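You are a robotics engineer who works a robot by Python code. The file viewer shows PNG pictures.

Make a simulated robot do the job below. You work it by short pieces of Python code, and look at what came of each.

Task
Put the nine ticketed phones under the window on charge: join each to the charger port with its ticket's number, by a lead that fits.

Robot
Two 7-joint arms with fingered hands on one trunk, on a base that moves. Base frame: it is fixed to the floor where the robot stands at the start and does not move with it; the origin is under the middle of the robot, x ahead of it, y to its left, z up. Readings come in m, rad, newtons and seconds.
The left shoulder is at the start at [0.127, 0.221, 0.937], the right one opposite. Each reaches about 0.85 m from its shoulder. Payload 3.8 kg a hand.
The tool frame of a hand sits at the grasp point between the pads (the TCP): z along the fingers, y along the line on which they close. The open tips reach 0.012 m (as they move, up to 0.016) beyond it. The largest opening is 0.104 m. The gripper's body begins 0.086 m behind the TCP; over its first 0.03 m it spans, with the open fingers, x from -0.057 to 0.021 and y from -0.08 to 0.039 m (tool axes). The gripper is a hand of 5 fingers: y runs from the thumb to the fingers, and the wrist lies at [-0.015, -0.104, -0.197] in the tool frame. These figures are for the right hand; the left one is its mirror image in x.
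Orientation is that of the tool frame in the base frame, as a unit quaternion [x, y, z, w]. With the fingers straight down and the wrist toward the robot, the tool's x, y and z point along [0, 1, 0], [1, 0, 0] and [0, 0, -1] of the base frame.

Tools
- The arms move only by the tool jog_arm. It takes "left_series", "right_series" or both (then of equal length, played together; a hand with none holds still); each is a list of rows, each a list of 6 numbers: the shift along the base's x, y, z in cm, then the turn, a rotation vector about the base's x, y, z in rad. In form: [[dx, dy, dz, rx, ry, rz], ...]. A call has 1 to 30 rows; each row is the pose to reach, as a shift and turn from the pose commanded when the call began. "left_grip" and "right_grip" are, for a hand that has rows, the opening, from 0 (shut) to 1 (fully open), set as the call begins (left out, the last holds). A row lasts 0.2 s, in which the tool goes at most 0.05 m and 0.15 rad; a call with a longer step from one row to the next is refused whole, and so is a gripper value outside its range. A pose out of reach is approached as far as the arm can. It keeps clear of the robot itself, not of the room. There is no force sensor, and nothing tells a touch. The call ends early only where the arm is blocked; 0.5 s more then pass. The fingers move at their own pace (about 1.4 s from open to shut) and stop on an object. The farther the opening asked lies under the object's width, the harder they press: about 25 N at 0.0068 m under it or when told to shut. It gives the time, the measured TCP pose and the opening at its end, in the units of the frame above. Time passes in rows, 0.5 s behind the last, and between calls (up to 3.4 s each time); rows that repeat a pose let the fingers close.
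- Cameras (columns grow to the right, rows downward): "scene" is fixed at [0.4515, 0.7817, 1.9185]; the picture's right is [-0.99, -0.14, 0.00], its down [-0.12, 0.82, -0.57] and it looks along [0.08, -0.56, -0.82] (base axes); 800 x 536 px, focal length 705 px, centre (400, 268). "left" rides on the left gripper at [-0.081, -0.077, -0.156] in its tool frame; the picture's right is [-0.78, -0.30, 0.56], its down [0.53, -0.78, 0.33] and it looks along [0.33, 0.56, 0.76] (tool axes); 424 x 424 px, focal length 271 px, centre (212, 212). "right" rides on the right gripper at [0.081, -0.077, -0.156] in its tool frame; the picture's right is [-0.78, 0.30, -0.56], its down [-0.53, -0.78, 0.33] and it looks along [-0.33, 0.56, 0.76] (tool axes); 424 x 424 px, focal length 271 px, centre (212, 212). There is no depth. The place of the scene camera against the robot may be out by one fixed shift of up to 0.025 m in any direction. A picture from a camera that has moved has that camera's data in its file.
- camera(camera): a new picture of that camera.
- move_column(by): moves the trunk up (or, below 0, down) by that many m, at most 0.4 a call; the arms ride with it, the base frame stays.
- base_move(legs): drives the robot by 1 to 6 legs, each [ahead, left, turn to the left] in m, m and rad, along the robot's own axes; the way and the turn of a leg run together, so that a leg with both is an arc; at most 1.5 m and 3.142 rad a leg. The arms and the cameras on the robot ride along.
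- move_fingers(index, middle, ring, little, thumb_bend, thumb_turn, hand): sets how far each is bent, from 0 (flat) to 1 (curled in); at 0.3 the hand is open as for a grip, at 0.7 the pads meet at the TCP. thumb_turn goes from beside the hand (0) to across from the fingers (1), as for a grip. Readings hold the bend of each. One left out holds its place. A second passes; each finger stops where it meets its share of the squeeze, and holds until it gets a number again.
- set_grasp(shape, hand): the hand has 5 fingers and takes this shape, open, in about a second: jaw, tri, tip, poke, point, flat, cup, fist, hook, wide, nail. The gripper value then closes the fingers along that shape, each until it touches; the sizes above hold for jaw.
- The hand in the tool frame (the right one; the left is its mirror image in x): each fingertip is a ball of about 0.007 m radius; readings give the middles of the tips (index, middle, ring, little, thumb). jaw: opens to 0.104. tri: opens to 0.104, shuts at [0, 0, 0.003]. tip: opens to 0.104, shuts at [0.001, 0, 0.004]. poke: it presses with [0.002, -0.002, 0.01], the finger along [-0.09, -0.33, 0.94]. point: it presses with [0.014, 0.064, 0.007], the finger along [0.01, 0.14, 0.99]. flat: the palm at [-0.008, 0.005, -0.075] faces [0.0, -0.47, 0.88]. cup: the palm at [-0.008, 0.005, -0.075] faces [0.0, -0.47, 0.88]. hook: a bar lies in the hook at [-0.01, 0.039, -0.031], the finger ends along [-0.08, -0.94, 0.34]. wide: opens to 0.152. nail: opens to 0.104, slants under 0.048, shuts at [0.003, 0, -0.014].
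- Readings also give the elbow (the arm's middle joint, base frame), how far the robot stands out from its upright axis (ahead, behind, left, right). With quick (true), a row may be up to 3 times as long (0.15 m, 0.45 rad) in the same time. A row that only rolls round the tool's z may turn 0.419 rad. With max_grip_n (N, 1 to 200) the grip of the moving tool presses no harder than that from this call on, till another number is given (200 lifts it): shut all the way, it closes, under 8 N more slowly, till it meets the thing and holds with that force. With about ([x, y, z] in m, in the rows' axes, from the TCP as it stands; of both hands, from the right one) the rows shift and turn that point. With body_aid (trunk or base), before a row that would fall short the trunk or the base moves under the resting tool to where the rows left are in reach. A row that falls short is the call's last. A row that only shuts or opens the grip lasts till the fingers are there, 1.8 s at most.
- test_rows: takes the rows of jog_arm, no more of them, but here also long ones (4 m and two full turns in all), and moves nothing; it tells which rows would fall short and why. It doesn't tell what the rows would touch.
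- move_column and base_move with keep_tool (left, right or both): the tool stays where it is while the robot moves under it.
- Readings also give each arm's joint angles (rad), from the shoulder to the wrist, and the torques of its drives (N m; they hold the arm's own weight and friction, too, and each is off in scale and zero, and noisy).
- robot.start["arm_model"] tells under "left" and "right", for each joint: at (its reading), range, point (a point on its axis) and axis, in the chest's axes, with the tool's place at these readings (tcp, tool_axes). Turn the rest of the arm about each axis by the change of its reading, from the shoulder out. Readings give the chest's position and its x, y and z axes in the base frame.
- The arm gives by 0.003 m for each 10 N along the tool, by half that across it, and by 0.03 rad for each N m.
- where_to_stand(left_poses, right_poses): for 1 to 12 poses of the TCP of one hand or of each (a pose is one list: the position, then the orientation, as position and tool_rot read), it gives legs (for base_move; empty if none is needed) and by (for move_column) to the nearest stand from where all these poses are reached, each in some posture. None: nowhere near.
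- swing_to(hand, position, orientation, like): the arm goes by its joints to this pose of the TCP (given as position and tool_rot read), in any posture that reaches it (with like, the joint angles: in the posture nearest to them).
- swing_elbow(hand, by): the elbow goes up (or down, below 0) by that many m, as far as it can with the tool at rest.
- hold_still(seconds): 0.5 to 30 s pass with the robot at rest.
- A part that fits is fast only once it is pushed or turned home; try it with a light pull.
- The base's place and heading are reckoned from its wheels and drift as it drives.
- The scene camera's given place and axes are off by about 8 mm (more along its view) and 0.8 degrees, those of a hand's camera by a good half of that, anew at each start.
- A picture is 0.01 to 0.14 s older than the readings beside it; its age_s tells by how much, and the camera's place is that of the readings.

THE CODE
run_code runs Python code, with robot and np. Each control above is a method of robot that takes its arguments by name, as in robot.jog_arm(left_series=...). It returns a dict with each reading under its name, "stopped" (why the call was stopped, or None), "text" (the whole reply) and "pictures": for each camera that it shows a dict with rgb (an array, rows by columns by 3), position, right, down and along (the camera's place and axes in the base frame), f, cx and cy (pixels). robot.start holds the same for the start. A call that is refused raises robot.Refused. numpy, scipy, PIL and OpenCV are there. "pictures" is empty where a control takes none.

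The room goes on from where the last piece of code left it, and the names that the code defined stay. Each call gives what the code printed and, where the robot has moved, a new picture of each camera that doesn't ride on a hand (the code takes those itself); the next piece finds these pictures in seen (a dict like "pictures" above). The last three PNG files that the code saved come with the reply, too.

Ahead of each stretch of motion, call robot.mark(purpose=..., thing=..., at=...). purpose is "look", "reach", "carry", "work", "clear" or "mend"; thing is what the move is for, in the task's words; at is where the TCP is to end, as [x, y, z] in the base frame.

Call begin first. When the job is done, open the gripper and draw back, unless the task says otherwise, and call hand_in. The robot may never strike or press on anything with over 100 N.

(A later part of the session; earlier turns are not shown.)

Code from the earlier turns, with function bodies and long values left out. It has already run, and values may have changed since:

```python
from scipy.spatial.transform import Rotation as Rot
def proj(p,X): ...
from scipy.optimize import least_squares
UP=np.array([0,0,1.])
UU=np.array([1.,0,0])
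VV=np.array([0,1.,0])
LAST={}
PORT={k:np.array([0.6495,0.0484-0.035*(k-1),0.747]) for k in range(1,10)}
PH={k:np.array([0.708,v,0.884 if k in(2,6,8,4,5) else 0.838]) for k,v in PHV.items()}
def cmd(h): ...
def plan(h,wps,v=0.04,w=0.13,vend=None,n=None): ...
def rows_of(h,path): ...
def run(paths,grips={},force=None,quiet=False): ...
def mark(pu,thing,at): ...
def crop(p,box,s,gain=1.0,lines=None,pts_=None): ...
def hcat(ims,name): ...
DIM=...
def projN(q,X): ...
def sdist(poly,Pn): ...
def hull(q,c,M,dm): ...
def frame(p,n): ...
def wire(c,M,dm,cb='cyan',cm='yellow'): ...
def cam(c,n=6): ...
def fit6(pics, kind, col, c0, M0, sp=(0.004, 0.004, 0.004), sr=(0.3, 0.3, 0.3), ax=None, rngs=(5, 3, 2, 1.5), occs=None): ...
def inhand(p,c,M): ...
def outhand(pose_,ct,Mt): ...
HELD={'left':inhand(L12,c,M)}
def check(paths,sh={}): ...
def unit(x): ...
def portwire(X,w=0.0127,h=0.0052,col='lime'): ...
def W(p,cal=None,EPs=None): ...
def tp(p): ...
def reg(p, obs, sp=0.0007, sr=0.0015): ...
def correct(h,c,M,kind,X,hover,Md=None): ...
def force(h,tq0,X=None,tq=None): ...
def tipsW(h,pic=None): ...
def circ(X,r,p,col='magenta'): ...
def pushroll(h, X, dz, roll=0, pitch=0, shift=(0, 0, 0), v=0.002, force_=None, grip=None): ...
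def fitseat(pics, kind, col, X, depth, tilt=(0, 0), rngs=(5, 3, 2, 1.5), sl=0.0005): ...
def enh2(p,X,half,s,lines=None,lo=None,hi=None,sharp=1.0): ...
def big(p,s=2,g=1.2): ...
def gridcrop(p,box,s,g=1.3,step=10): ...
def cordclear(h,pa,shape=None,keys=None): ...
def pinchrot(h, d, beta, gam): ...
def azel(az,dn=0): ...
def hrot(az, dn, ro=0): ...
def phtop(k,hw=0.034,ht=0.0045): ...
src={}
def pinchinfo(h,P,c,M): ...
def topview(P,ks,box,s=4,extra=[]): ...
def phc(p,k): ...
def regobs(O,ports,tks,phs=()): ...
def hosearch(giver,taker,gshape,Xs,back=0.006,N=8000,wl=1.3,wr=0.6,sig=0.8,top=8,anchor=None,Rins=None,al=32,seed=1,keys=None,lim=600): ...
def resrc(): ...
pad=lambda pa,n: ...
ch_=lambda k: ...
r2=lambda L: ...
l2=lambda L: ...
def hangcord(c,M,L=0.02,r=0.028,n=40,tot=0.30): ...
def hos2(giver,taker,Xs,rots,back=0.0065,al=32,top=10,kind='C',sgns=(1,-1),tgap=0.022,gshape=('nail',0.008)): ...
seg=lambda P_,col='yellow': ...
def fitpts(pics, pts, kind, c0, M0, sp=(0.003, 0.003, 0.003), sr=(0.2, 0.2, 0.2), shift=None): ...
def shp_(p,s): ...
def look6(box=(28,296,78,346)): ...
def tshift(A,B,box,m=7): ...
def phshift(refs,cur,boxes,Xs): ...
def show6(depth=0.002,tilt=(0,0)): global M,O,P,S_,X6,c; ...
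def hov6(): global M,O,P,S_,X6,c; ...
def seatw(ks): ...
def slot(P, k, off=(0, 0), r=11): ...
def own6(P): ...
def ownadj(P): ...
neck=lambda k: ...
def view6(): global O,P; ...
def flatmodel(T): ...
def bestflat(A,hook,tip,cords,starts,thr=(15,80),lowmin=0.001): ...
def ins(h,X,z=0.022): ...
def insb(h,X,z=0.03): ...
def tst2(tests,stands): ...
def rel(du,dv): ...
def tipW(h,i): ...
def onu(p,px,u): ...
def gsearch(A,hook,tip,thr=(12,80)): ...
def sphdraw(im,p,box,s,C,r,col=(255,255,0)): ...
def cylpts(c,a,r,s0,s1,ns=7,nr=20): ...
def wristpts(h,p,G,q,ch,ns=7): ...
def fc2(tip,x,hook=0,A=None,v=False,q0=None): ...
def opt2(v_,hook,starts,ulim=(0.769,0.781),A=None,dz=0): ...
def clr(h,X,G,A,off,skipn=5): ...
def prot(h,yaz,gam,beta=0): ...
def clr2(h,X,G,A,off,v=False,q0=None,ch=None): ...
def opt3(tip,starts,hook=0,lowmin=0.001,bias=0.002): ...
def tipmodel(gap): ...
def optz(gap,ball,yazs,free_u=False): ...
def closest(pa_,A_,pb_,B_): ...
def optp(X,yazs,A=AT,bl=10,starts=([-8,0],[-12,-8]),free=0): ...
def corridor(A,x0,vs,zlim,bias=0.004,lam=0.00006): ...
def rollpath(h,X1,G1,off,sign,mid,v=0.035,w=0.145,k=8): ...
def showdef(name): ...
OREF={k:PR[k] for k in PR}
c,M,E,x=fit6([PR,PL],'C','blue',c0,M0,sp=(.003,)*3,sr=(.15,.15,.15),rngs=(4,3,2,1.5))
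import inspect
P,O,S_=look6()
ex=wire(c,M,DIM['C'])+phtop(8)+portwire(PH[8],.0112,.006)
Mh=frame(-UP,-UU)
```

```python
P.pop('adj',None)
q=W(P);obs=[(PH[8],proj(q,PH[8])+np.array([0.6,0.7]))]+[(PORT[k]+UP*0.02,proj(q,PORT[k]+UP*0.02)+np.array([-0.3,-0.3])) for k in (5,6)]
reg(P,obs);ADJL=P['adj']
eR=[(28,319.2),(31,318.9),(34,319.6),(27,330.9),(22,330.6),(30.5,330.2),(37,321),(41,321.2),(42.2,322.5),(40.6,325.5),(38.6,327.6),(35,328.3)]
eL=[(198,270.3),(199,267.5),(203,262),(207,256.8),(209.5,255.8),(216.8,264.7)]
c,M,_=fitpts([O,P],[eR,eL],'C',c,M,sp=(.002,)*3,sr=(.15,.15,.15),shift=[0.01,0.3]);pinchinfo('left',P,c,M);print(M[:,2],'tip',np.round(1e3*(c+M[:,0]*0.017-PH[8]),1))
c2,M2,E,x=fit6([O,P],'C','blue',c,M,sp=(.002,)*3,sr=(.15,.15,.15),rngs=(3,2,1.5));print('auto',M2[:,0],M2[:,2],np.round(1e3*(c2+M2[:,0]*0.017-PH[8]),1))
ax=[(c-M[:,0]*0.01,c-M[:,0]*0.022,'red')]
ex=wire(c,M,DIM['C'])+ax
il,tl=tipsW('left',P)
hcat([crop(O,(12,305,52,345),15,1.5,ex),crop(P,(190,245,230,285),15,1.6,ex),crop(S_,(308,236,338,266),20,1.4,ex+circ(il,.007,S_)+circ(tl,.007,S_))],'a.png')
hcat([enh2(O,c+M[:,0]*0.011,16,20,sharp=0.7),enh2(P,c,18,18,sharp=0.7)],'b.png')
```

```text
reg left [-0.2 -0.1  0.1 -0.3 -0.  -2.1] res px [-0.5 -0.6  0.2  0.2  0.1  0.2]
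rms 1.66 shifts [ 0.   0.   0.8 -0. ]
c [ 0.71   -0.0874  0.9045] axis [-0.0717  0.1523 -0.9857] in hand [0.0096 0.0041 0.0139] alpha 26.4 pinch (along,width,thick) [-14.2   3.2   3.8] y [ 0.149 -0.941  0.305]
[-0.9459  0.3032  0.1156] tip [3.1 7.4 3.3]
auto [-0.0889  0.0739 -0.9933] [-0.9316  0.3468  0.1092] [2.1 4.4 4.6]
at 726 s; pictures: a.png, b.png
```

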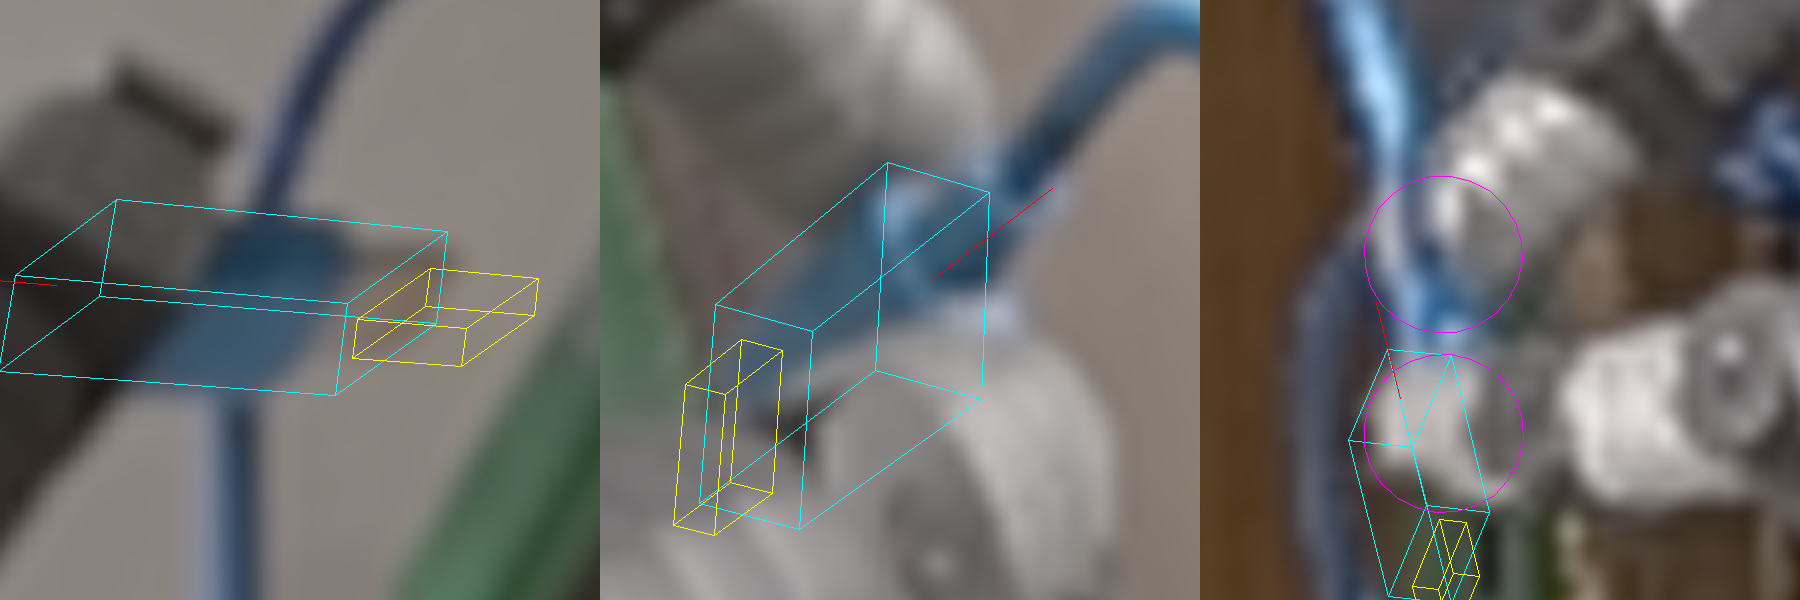

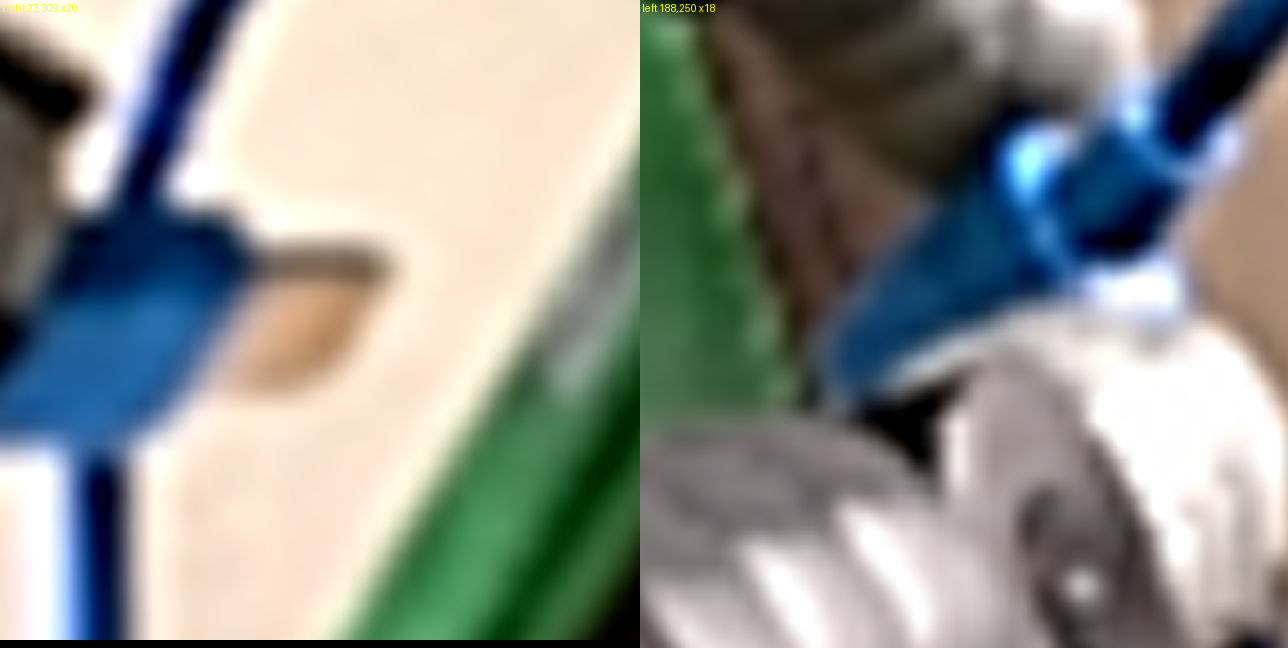

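```python
from scipy.spatial import ConvexHull
def mhull(q,c,M,dm):
    # metal shell: stadium section
    r=dm['mh']/2;w=dm['mw']/2-r;an=np.linspace(-np.pi/2,np.pi/2,7)
    sec=np.array([[s*(w+r*np.cos(a)),r*np.sin(a)] for s in(1,-1) for a in an])
    pts=np.array([c+M@[x,y,z] for x in(dm['L']/2-0.003,dm['L']/2+dm['ml']) for y,z in sec]);px=projN(q,pts);return px[ConvexHull(px).vertices]
def fitbm(pics,body,metal,kind,c0,M0,sp=(.003,)*3,sr=(.2,.2,.2),shift=None,axpts=None):
    dm=DIM[kind];qs=[W(p) for p in pics];n=len(pics);shift=shift or [0.01]*n
    un=lambda x:(c0+M0@x[:3],M0@Rot.from_rotvec(x[3:6]).as_matrix())
    def f(x):
        c,M=un(x);r=[]
        for i,q in enumerate(qs):
            s=x[6+2*i:8+2*i]
            if len(body[i]):
                po,rr=hull(q,c,M,dm);r.append((sdist(po,np.array(body[i],float)-s)-rr)/0.4)
            if len(metal[i]): r.append(sdist(mhull(q,c,M,dm),np.array(metal[i],float)-s)/0.4)
            if axpts and axpts[i]:
                a,b=proj(q,c),proj(q,c-M[:,0]*0.02);d=unit(b-a);r.append(np.array([np.cross(d,np.array(e)-s-a) for e in axpts[i]])/0.5)
            r.append(s/shift[i])
        return np.concatenate(r+[x[:3]/np.array(sp),x[3:6]/np.array(sr)])
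    s=least_squares(lambda y:f(y-1),np.ones(6+2*n),x_scale=[.001]*3+[.03]*3+[1]*(2*n),diff_step=2e-5);x=s.x-1;c,M=un(x);print('rms %.2f'%np.sqrt(np.mean(s.fun**2)),'shifts',np.round(x[6:],1));return c,M
c0,M0=outhand(tp(P),*HELD['left'])
bR=[(28,319.2),(31,318.9),(34,319.6),(27,330.9),(22,330.6),(30.5,330.2)];mR=[(37,321),(41,321.2),(42.0,322.5),(40.6,325.5),(38.6,327.6),(35,328.3)]
bL=[(198,270.3),(199,267.5),(203,262),(207,256.8),(209.5,255.8),(216.8,264.7)]
c,M=fitbm([O,P,S_],[bR,bL,[]],[mR,[],[]],'C',c0,M0,shift=[0.01,0.3,0.3],axpts=[[],[(213,260.7),(217,256.6)],[(319.3,251.3)]]);pinchinfo('left',P,c,M);print(M[:,2],'tip',np.round(1e3*(c+M[:,0]*0.017-PH[8]),1))
ax=[(c-M[:,0]*0.01,c-M[:,0]*0.018,'red')]
ex=wire(c,M,DIM['C'])+ax
hcat([crop(O,(12,305,52,345),15,1.5,ex),crop(P,(190,245,230,285),15,1.6,ex),crop(S_,(308,236,338,266),20,1.4,ex+circ(il,.007,S_)+circ(tl,.007,S_))],'a.png')
```

```text
rms 0.70 shifts [ 0.   0.   0.4  0.2  0.  -0. ]
c [ 0.7061 -0.0921  0.9121] axis [-0.0775 -0.0292 -0.9966] in hand [ 0.005  -0.0006  0.0067] alpha 26.4 pinch (along,width,thick) [-6.4 -0.4  0.3] y [-0.033 -0.987  0.155]
[-0.9855  0.1533  0.0722] tip [-0.8 -0.4 10.8]
at 726 s; pictures: a.png
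```

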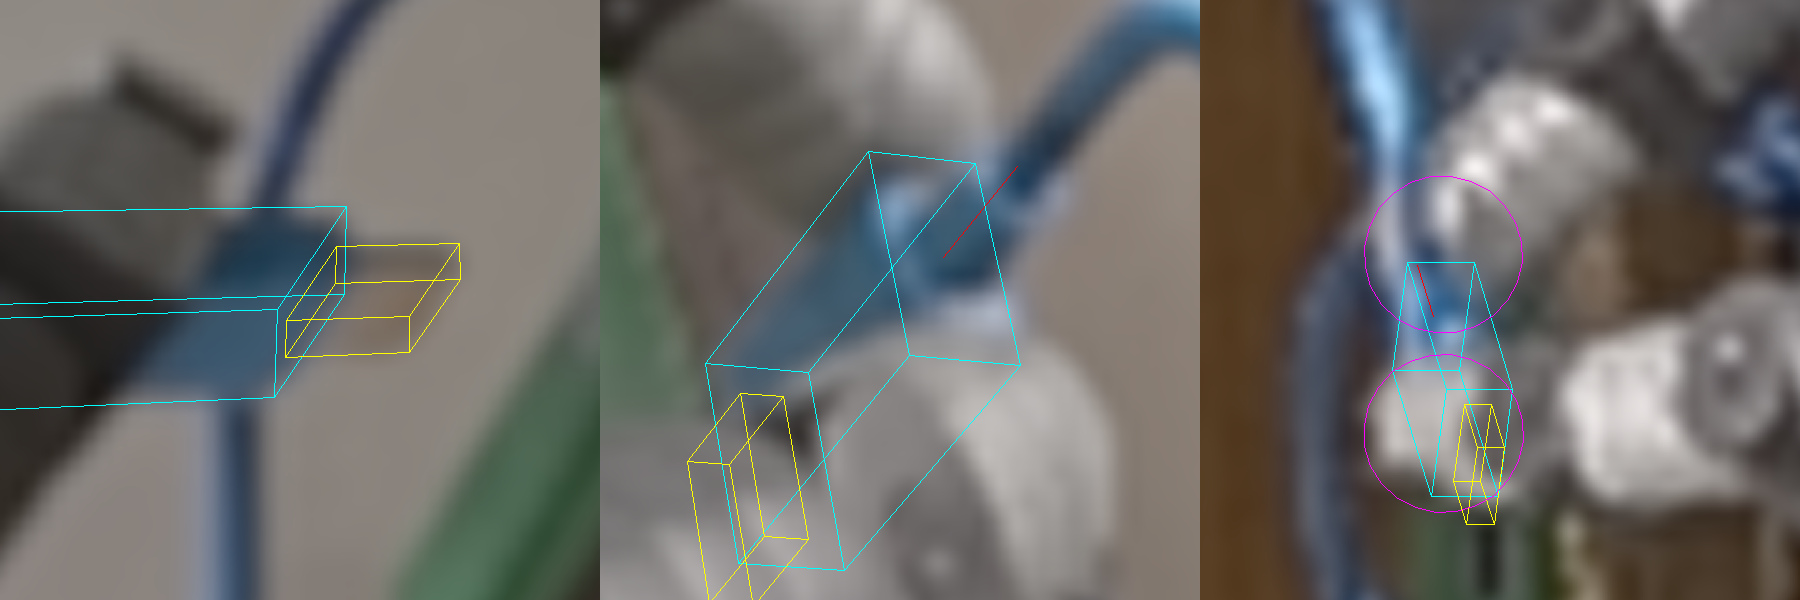

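```python
HELD['left']=inhand(P,c,M)
Md=Rot.from_euler('z',-1.5,degrees=True).as_matrix()@frame(-UP,-UU);print(Md[:,2])
pt,Rt=correct('left',c,M,'C',PH[8],0.0025,Md)
pa=plan('left',[(pt,Rt)],v=0.005,w=0.05);check({'left':pa+[(pt-UP*0.012,Rt)]},{'left':('tip',0.01),'right':('tip',0.012)});cordclear('left',pa+[(pt-UP*0.012,Rt)],('tip',0.01));print(len(pa),pt-cmd('left')[0])
print(robot.test_rows(left_series=rows_of('left',pa+[(pt-UP*0.02,Rt)]))['text'][:100])
```

```text
[-0.9997  0.0262  0.    ]
left n 6 err 0.0000 margin 0.33 |j6| 1.64 body ((0.0205, 6, 'ph8'), 5) fingers ((0.0052, 3, 'ph8'), 5) q [ 2.33  0.09 -2.    1.12 -2.29  1.67 -0.07]
between (0.0253, 5)
cords left (0.0037, 5, 3, [0.717, -0.104, 0.896])
5 [-0.001  -0.001  -0.0086]
every row is in reach
left fingertips at the last pose, as now bent (base frame): [[0.705, 0.083, 0.
at 726 s; pictures: scene
```

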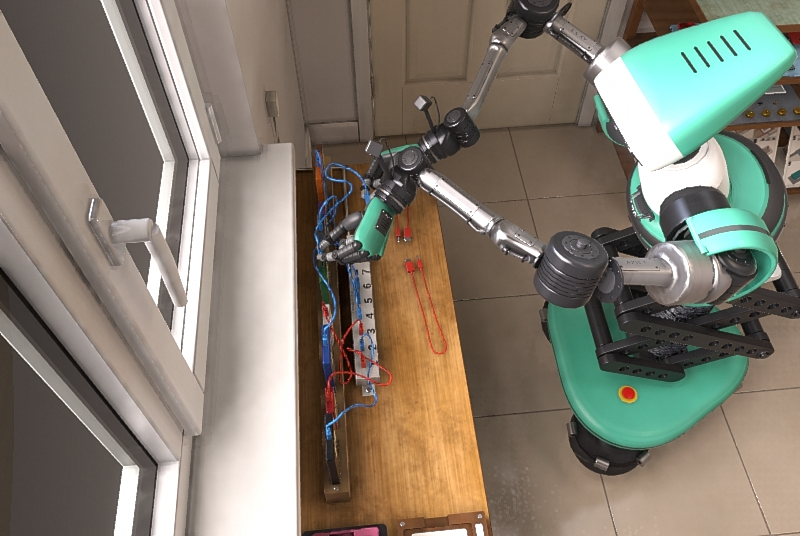

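```python
PSref=cam('scene',20)
mark('carry','phone plug of the lead for phone 8 to phone 8',pt)
run({'left':pa})
def look8():
    P,O,S_=look6();P['adj']=ADJL;return P,O,S_
P,O,S_=look8();c0,M0=outhand(tp(P),*HELD['left']);print('kin',np.round(1e3*(c0+M0[:,0]*0.017-PH[8]),1))
c,M,E,x=fit6([O,P],'C','blue',c0,M0,sp=(.002,)*3,sr=(.06,.06,.06),rngs=(3,2,1.5));print('auto',M[:,0],M[:,2],np.round(1e3*(c+M[:,0]*0.017-PH[8]),1))
ex=wire(c0,M0,DIM['C'])+portwire(PH[8],.0112,.006)
hcat([gridcrop(O,(22,303,62,343),15,1.5,5),gridcrop(P,(190,245,230,285),15,1.6,5),gridcrop(S_,(308,240,338,270),20,1.4,5)],'a.png')
hcat([crop(O,(22,303,62,343),15,1.5,ex),crop(P,(165,235,235,345),6,1.6,ex+phtop(8)),crop(S_,(308,240,338,270),20,1.4,ex)],'b.png')
```

```text
left at [ 0.7003 -0.0947  0.912 ] off mm [ 0.2 -2.2  1.2] mrad [-1. -4. -3.] gap 0.0077 idx [-0.0007  0.01    0.0039] thb [-0.0004 -0.0098  0.0034] q [ 2.27  0.11 -1.87  1.11 -2.41  1.72 -0.14] tq [17.4   1.4   6.59 -2.98 -1.25  0.41  0.01]
kin [-1.3 -2.9  3.3]
auto [-0.0475  0.0326 -0.9983] [-0.9981  0.0379  0.0487] [-2.1 -3.   2.9]
at 727 s; pictures: scene, a.png, b.png
```

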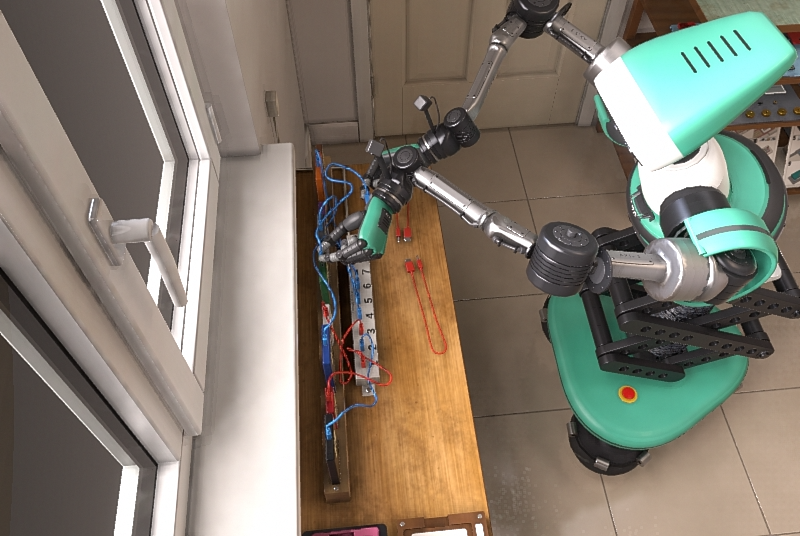

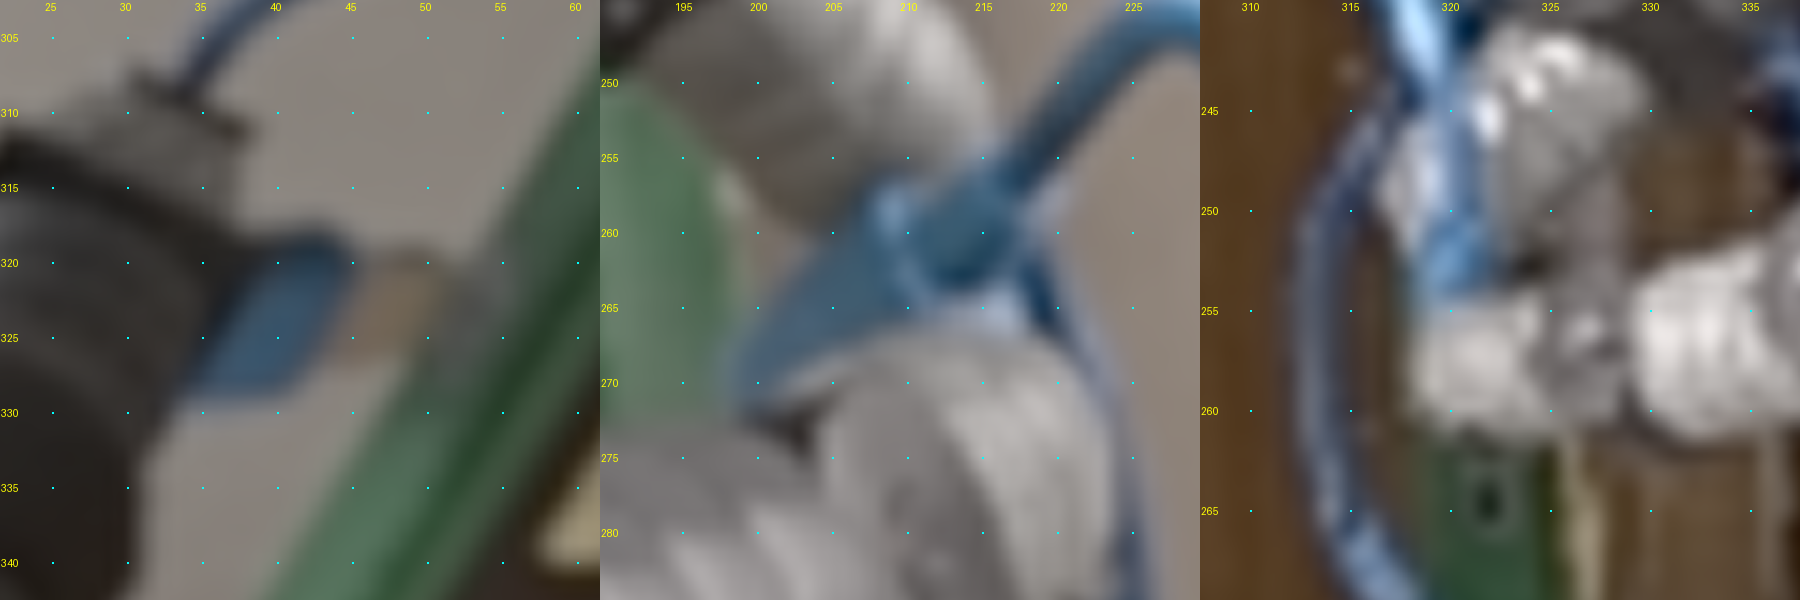

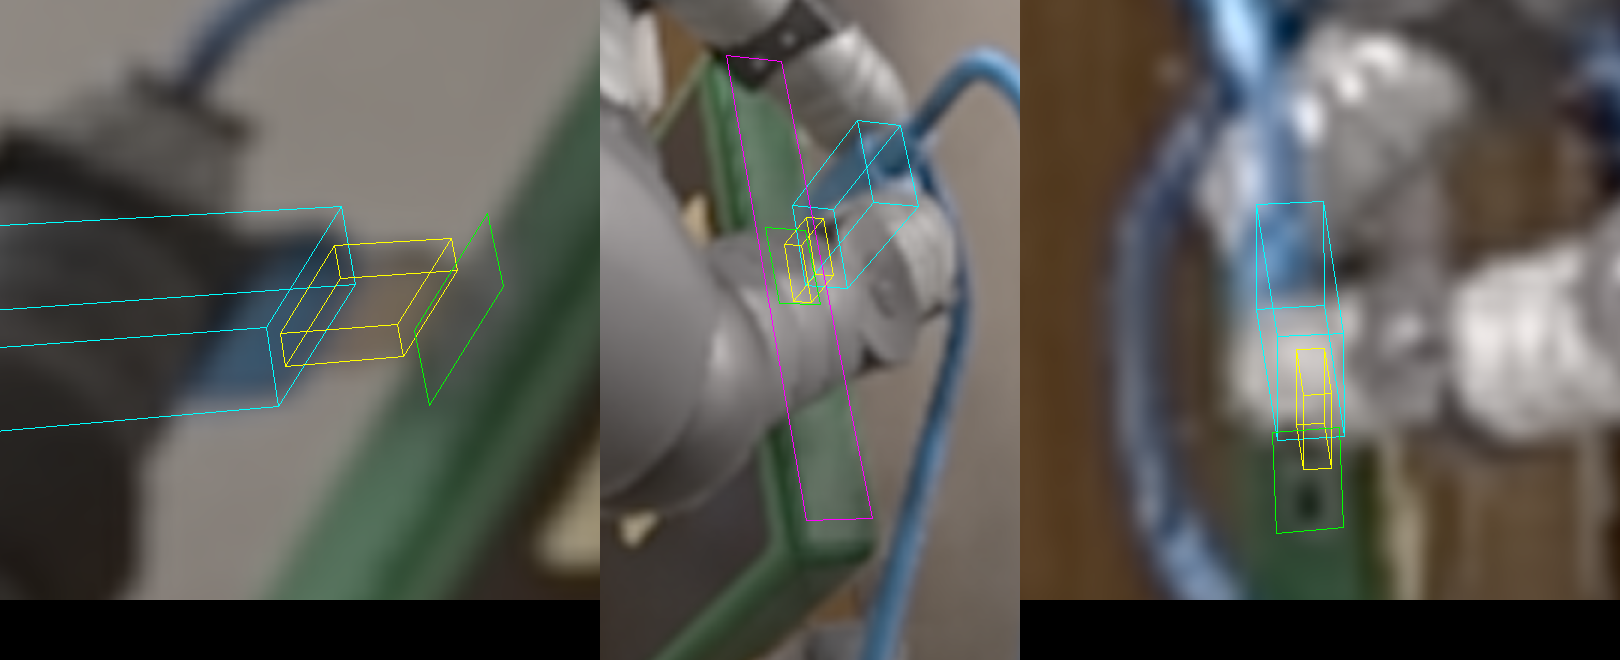

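```python
bR=[(39,318.2),(42.5,317.4),(44.5,318.6),(35,329.6),(39.5,329.2),(41.5,328)];mR=[(46,319.3),(49.5,319.1),(44,327),(47,326.7)]
c1,M1=fitbm([O,P,S_],[bR,bL,[]],[mR,[],[]],'C',c0,M0,sp=(.0015,)*3,sr=(.04,.04,.04),shift=[0.01,0.3,0.3],axpts=[[],[(213,260.7),(217,256.6)],[(320.2,251.5)]]);print(M1[:,0],M1[:,2],'tip',np.round(1e3*(c1+M1[:,0]*0.017-PH[8]),1))
tip=c1+M1[:,0]*0.017-PH[8]
pushroll('left',PH[8]+tip,tip[2]-0.0012,shift=(-tip[0],-tip[1]+0.0003,0),v=0.002)
P,O,S_=look8();c0,M0=outhand(tp(P),*HELD['left']);print('kin',np.round(1e3*(c0+M0[:,0]*0.017-PH[8]),1))
c,M,E,x=fit6([O,P],'C','blue',c0,M0,sp=(.002,)*3,sr=(.04,.04,.04),rngs=(3,2,1.5));print('auto',M[:,0],M[:,2],np.round(1e3*(c+M[:,0]*0.017-PH[8]),1))
ex=wire(c0,M0,DIM['C'])+portwire(PH[8],.0112,.006)
hcat([gridcrop(O,(22,303,62,343),15,1.5,5),gridcrop(P,(190,245,230,285),15,1.6,5),gridcrop(S_,(308,240,338,270),20,1.4,5)],'a.png')
hcat([crop(O,(22,303,62,343),15,1.5,ex),crop(P,(165,235,235,345),6,1.6,ex+phtop(8)),crop(S_,(308,240,338,270),20,1.4,ex)],'b.png')
```

```text
rms 0.91 shifts [ 0.   0.   0.5  0.3 -0.1  0. ]
[-0.0038  0.004  -1.    ] [-0.9988  0.0487  0.004 ] tip [-1.  -2.   2.5]
left at [ 0.7003 -0.0901  0.9102] off mm [-0.7  0.1  0.8] mrad [-1. -4. -3.] gap 0.0077 idx [-0.0007  0.01    0.0039] thb [-0.0004 -0.0098  0.0034] q [ 2.27  0.12 -1.87  1.12 -2.41  1.72 -0.14] tq [17.29  0.84  6.23 -2.82 -1.27  0.32 -0.07]
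kin [-0.4  1.6  1.6]
auto [-0.0163  0.0296 -0.9994] [-0.9989  0.0437  0.0176] [-0.4  1.8  0.7]
at 728 s; pictures: scene, a.png, b.png
```

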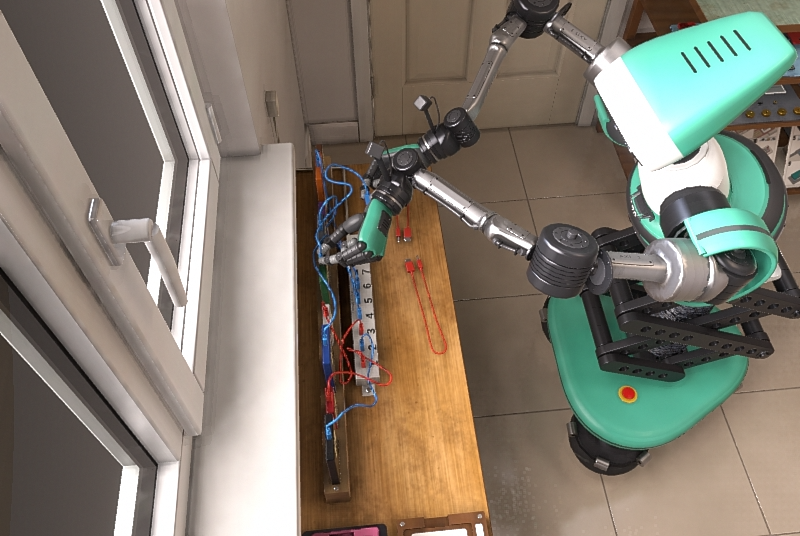

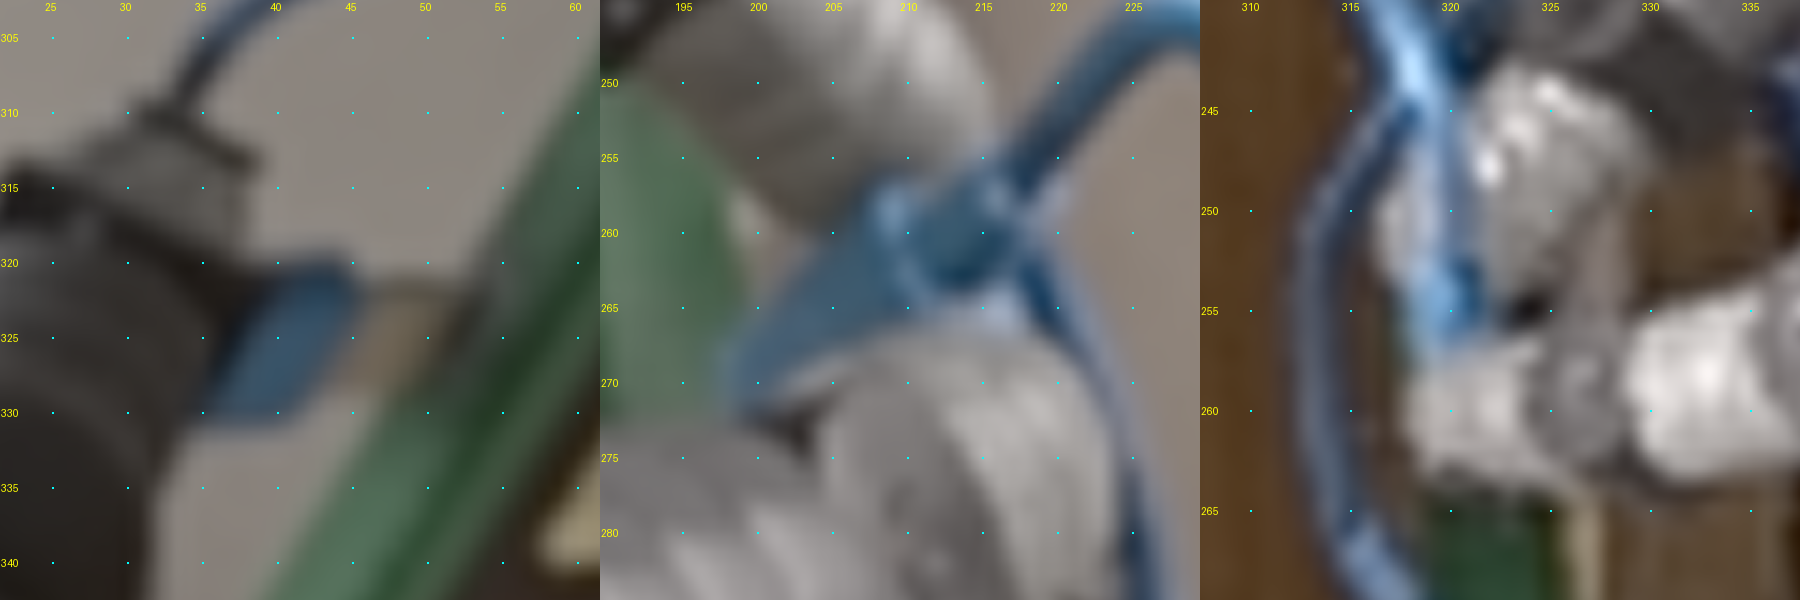

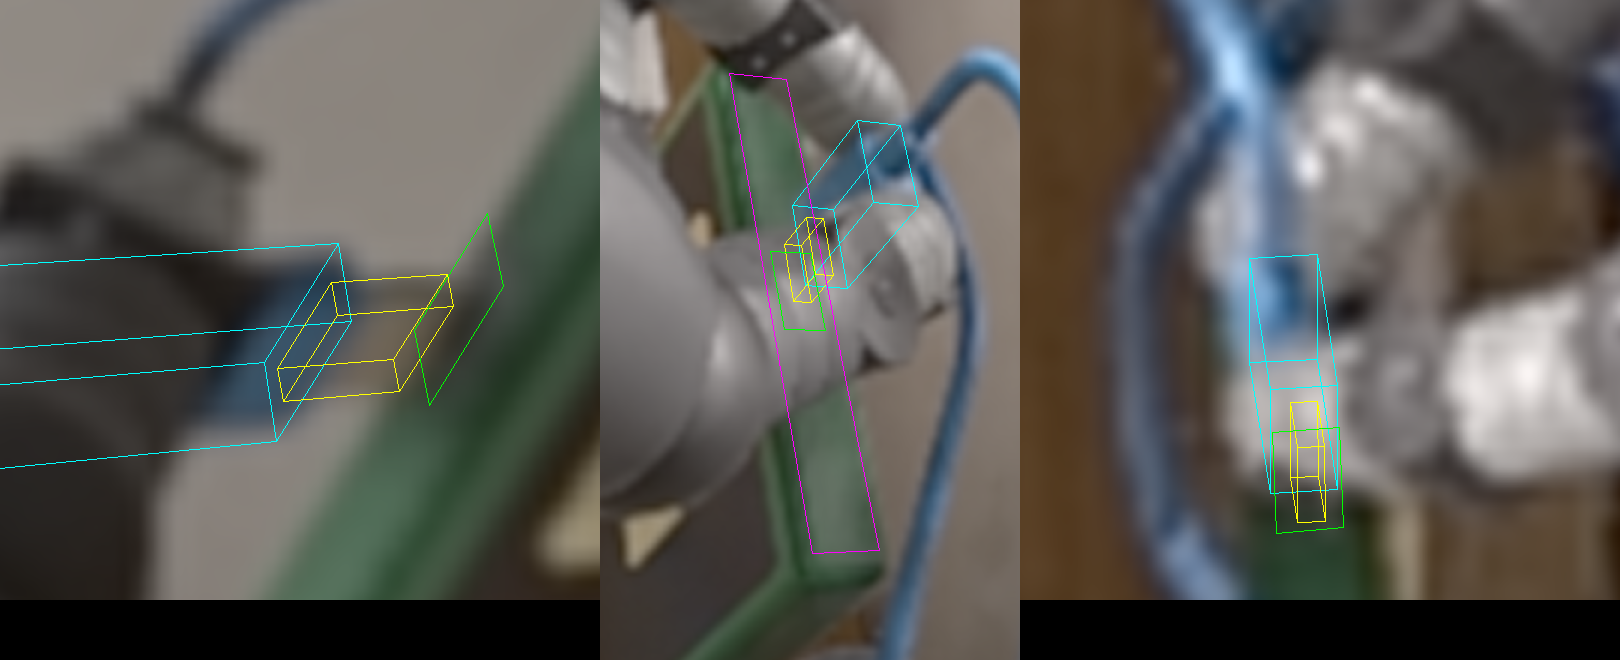

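```python
print([np.round(proj(W(O),PH[8]+e*0.001)-proj(W(O),PH[8]),2) for e in np.eye(3)])
HELD['left']=inhand(P,c,M)
mark('work','phone plug into phone 8',cmd('left')[0]-UP*0.01)
pushroll('left',PH[8],0.0,shift=(0.0006,-0.0009,0),v=0.003)
tq0=np.array(LAST['left_joint torques'])
P,O,S_=look8();c0,M0=outhand(tp(P),*HELD['left']);print('kin',np.round(1e3*(c0+M0[:,0]*0.017-PH[8]),1))
c,M,E,x=fit6([O,P],'C','blue',c0,M0,sp=(.002,)*3,sr=(.04,.04,.04),rngs=(3,2,1.5));print('auto',M[:,0],M[:,2],np.round(1e3*(c+M[:,0]*0.017-PH[8]),1))
ex=wire(c,M,DIM['C'])+portwire(PH[8],.0112,.006)
hcat([gridcrop(O,(32,308,62,338),20,1.6,5),crop(O,(32,308,62,338),20,1.6,ex),crop(S_,(308,240,338,270),20,1.4,ex)],'a.png')
```

```text
[array([-0.17, -0.82]), array([-0.43,  0.7 ]), array([-1.07,  0.08])]
left at [ 0.7014 -0.0917  0.9111] off mm [-0.3 -0.6  1.7] mrad [-1. -4. -3.] gap 0.0065 idx [-0.0007  0.01    0.0039] thb [-0.0004 -0.0098  0.0034] q [ 2.27  0.12 -1.87  1.11 -2.41  1.72 -0.14] tq [17.72  1.34  6.41 -3.13 -1.25  0.24 -0.03]
kin [0.3 0.4 0.8]
auto [-0.0462  0.0312 -0.9984] [-0.9974  0.0536  0.0479] [-1.  -0.8  2.1]
at 729 s; pictures: scene, a.png
```

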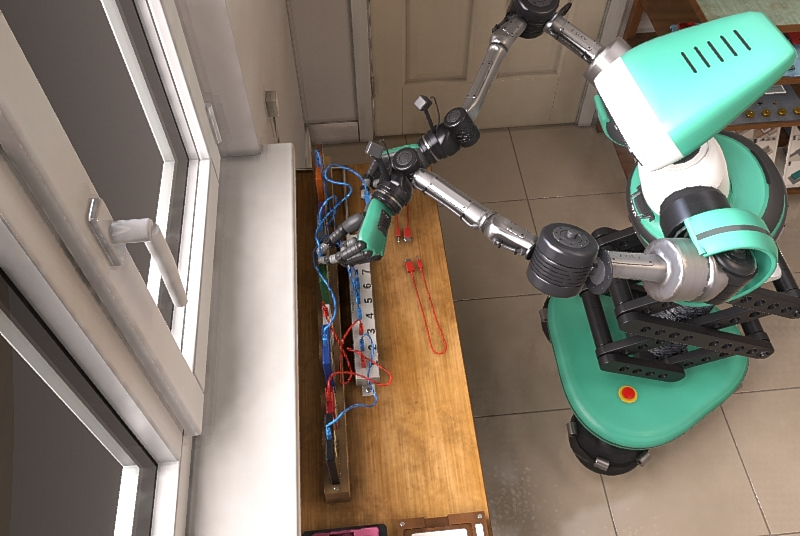

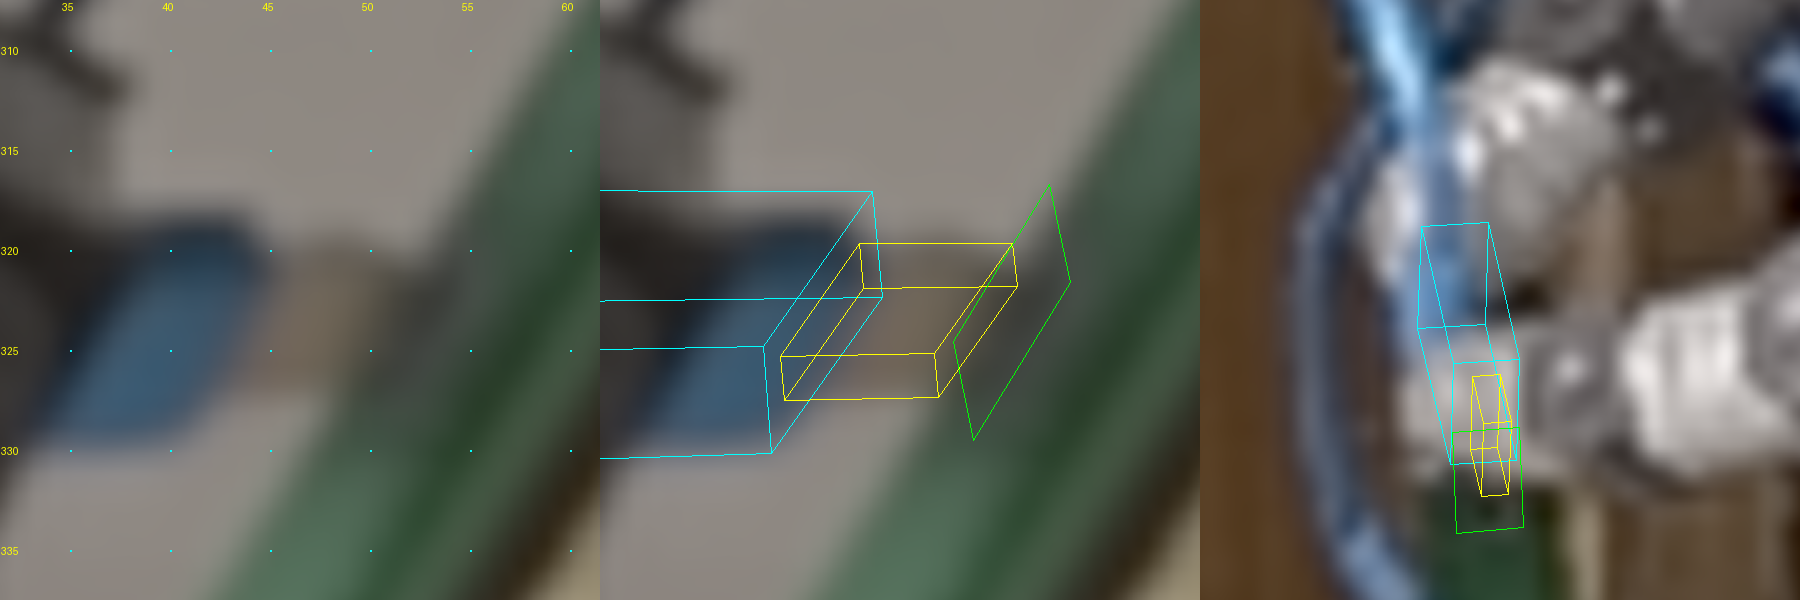

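```python
X8=PH[8].copy();Xc8=PH[8]+VV*0.025
BO=(40,330,62,350);BS=(317,268,329,284)
def show8(depth=0.002,tilt=(0,0)):
    global P,O,S_,c,M,X8
    P,O,S_=look8();d=phshift([OREF,PSref],[O,S_],[BO,BS],[Xc8,Xc8]);X8=PH[8]+np.array([d[0],d[1],0])
    c,M,E=fitseat([O,P],'C','blue',X8,depth,tilt,sl=0.0006);print('in hand',inhand(P,c,M)[0],'alpha %.1f'%np.degrees(np.arcsin(inhand(P,c,M)[1][2,0])))
    ex=wire(c,M,DIM['C'])+portwire(X8,.0112,.006)
    hcat([crop(O,(30,305,66,341),13,1.8,ex),gridcrop(O,(30,305,66,341),13,1.8,5),gridcrop(P,(190,244,236,290),11,1.8,5),gridcrop(S_,(308,240,338,288),10,1.3,5)],'a.png')
pushroll('left',PH[8],0.007,shift=(0.0004,0.0002,0),v=0.0018);print(force('left',tq0,PH[8]))
show8()
```

```text
left at [ 0.701  -0.0905  0.9059] off mm [-1.1  0.4  3.5] mrad [  2. -11.  -4.] gap 0.0068 idx [-0.0007  0.01    0.0039] thb [-0.0026 -0.0109  0.003 ] q [ 2.26  0.12 -1.88  1.12 -2.42  1.72 -0.13] tq [13.26  0.49  5.31 -2.08  0.01  0.13 -0.2 ]
(array([0.4, 0.5, 6. ]), array([-0.38, -0.34, -0.09, -0.02, -0.09,  0.07,  0.08]))
[ 0.25  -1.875] 0.98 [-0.875 -1.125] 0.92 phone shift mm [ 1.  -1.9  0.4]
depth -0.1 top->+v 5.7 top->wall -0.3 yaw -0.4 lat [-0.   0.2] [13, 21]
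in hand [ 0.0017 -0.0013  0.0063] alpha 25.2
at 730 s; pictures: scene, a.png
```

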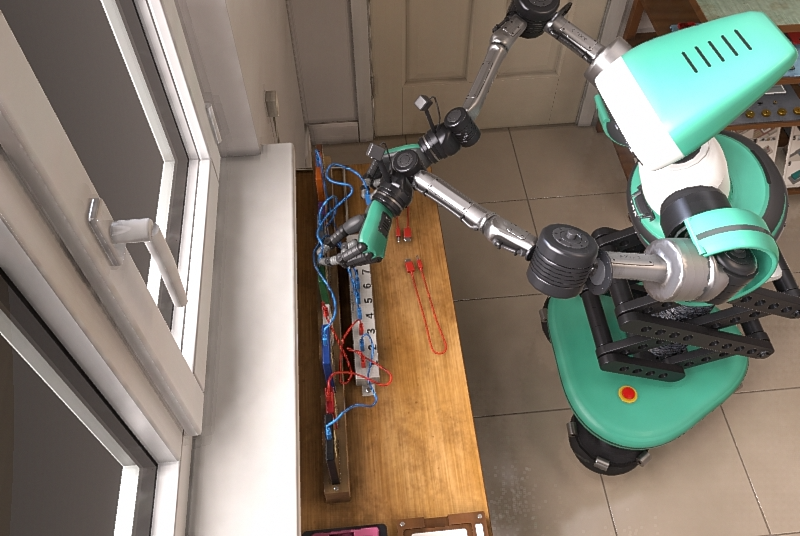

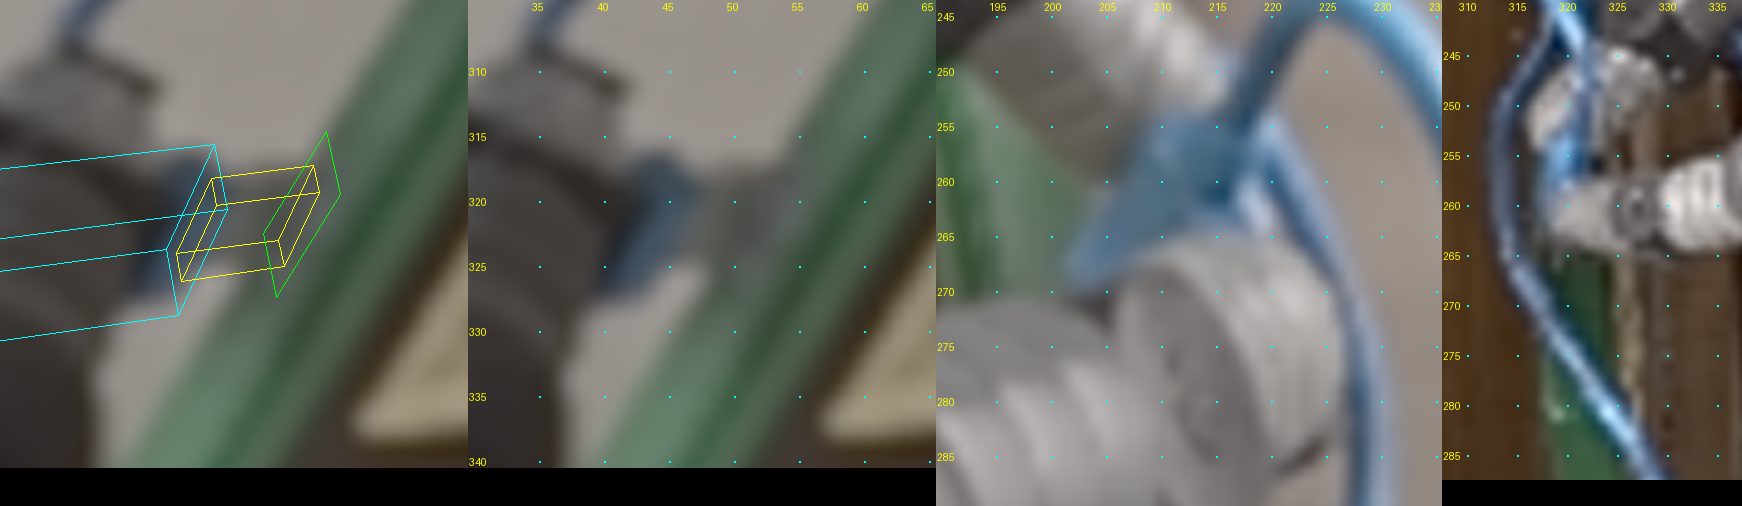

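```python
P,O,S_=cam('left',20),cam('right',24),cam('scene',24);P['adj']=ADJL
for kk in('position','right','down','along','pose','ep','adj'):
    if kk in OREF: O[kk]=OREF[kk]
print('O ticket',tshift(OREF,O,(54,312,108,345)),'O other ticket 4',tshift(OREF,O,(96,252,148,286)),'3',tshift(OREF,O,(66,350,112,382)))
hcat([gridcrop(PSref,(312,255,334,295),20,1.4,5),gridcrop(S_,(312,255,334,295),20,1.4,5),crop(P,(170,235,240,350),7,1.6,phtop(8))],'a.png')
hcat([gridcrop(OREF,(30,285,80,360),10,1.6,5),gridcrop(O,(30,285,80,360),10,1.6,5),enh2(P,c,18,20,sharp=0.7)],'b.png')
```

```text
O ticket (array([ 0.25, -1.75]), np.float32(0.99079895)) O other ticket 4 (array([ 0.625, -0.125]), np.float32(0.9475389)) 3 (array([ 1.  , -0.75]), np.float32(0.7876519))
at 730 s; pictures: a.png, b.png
```

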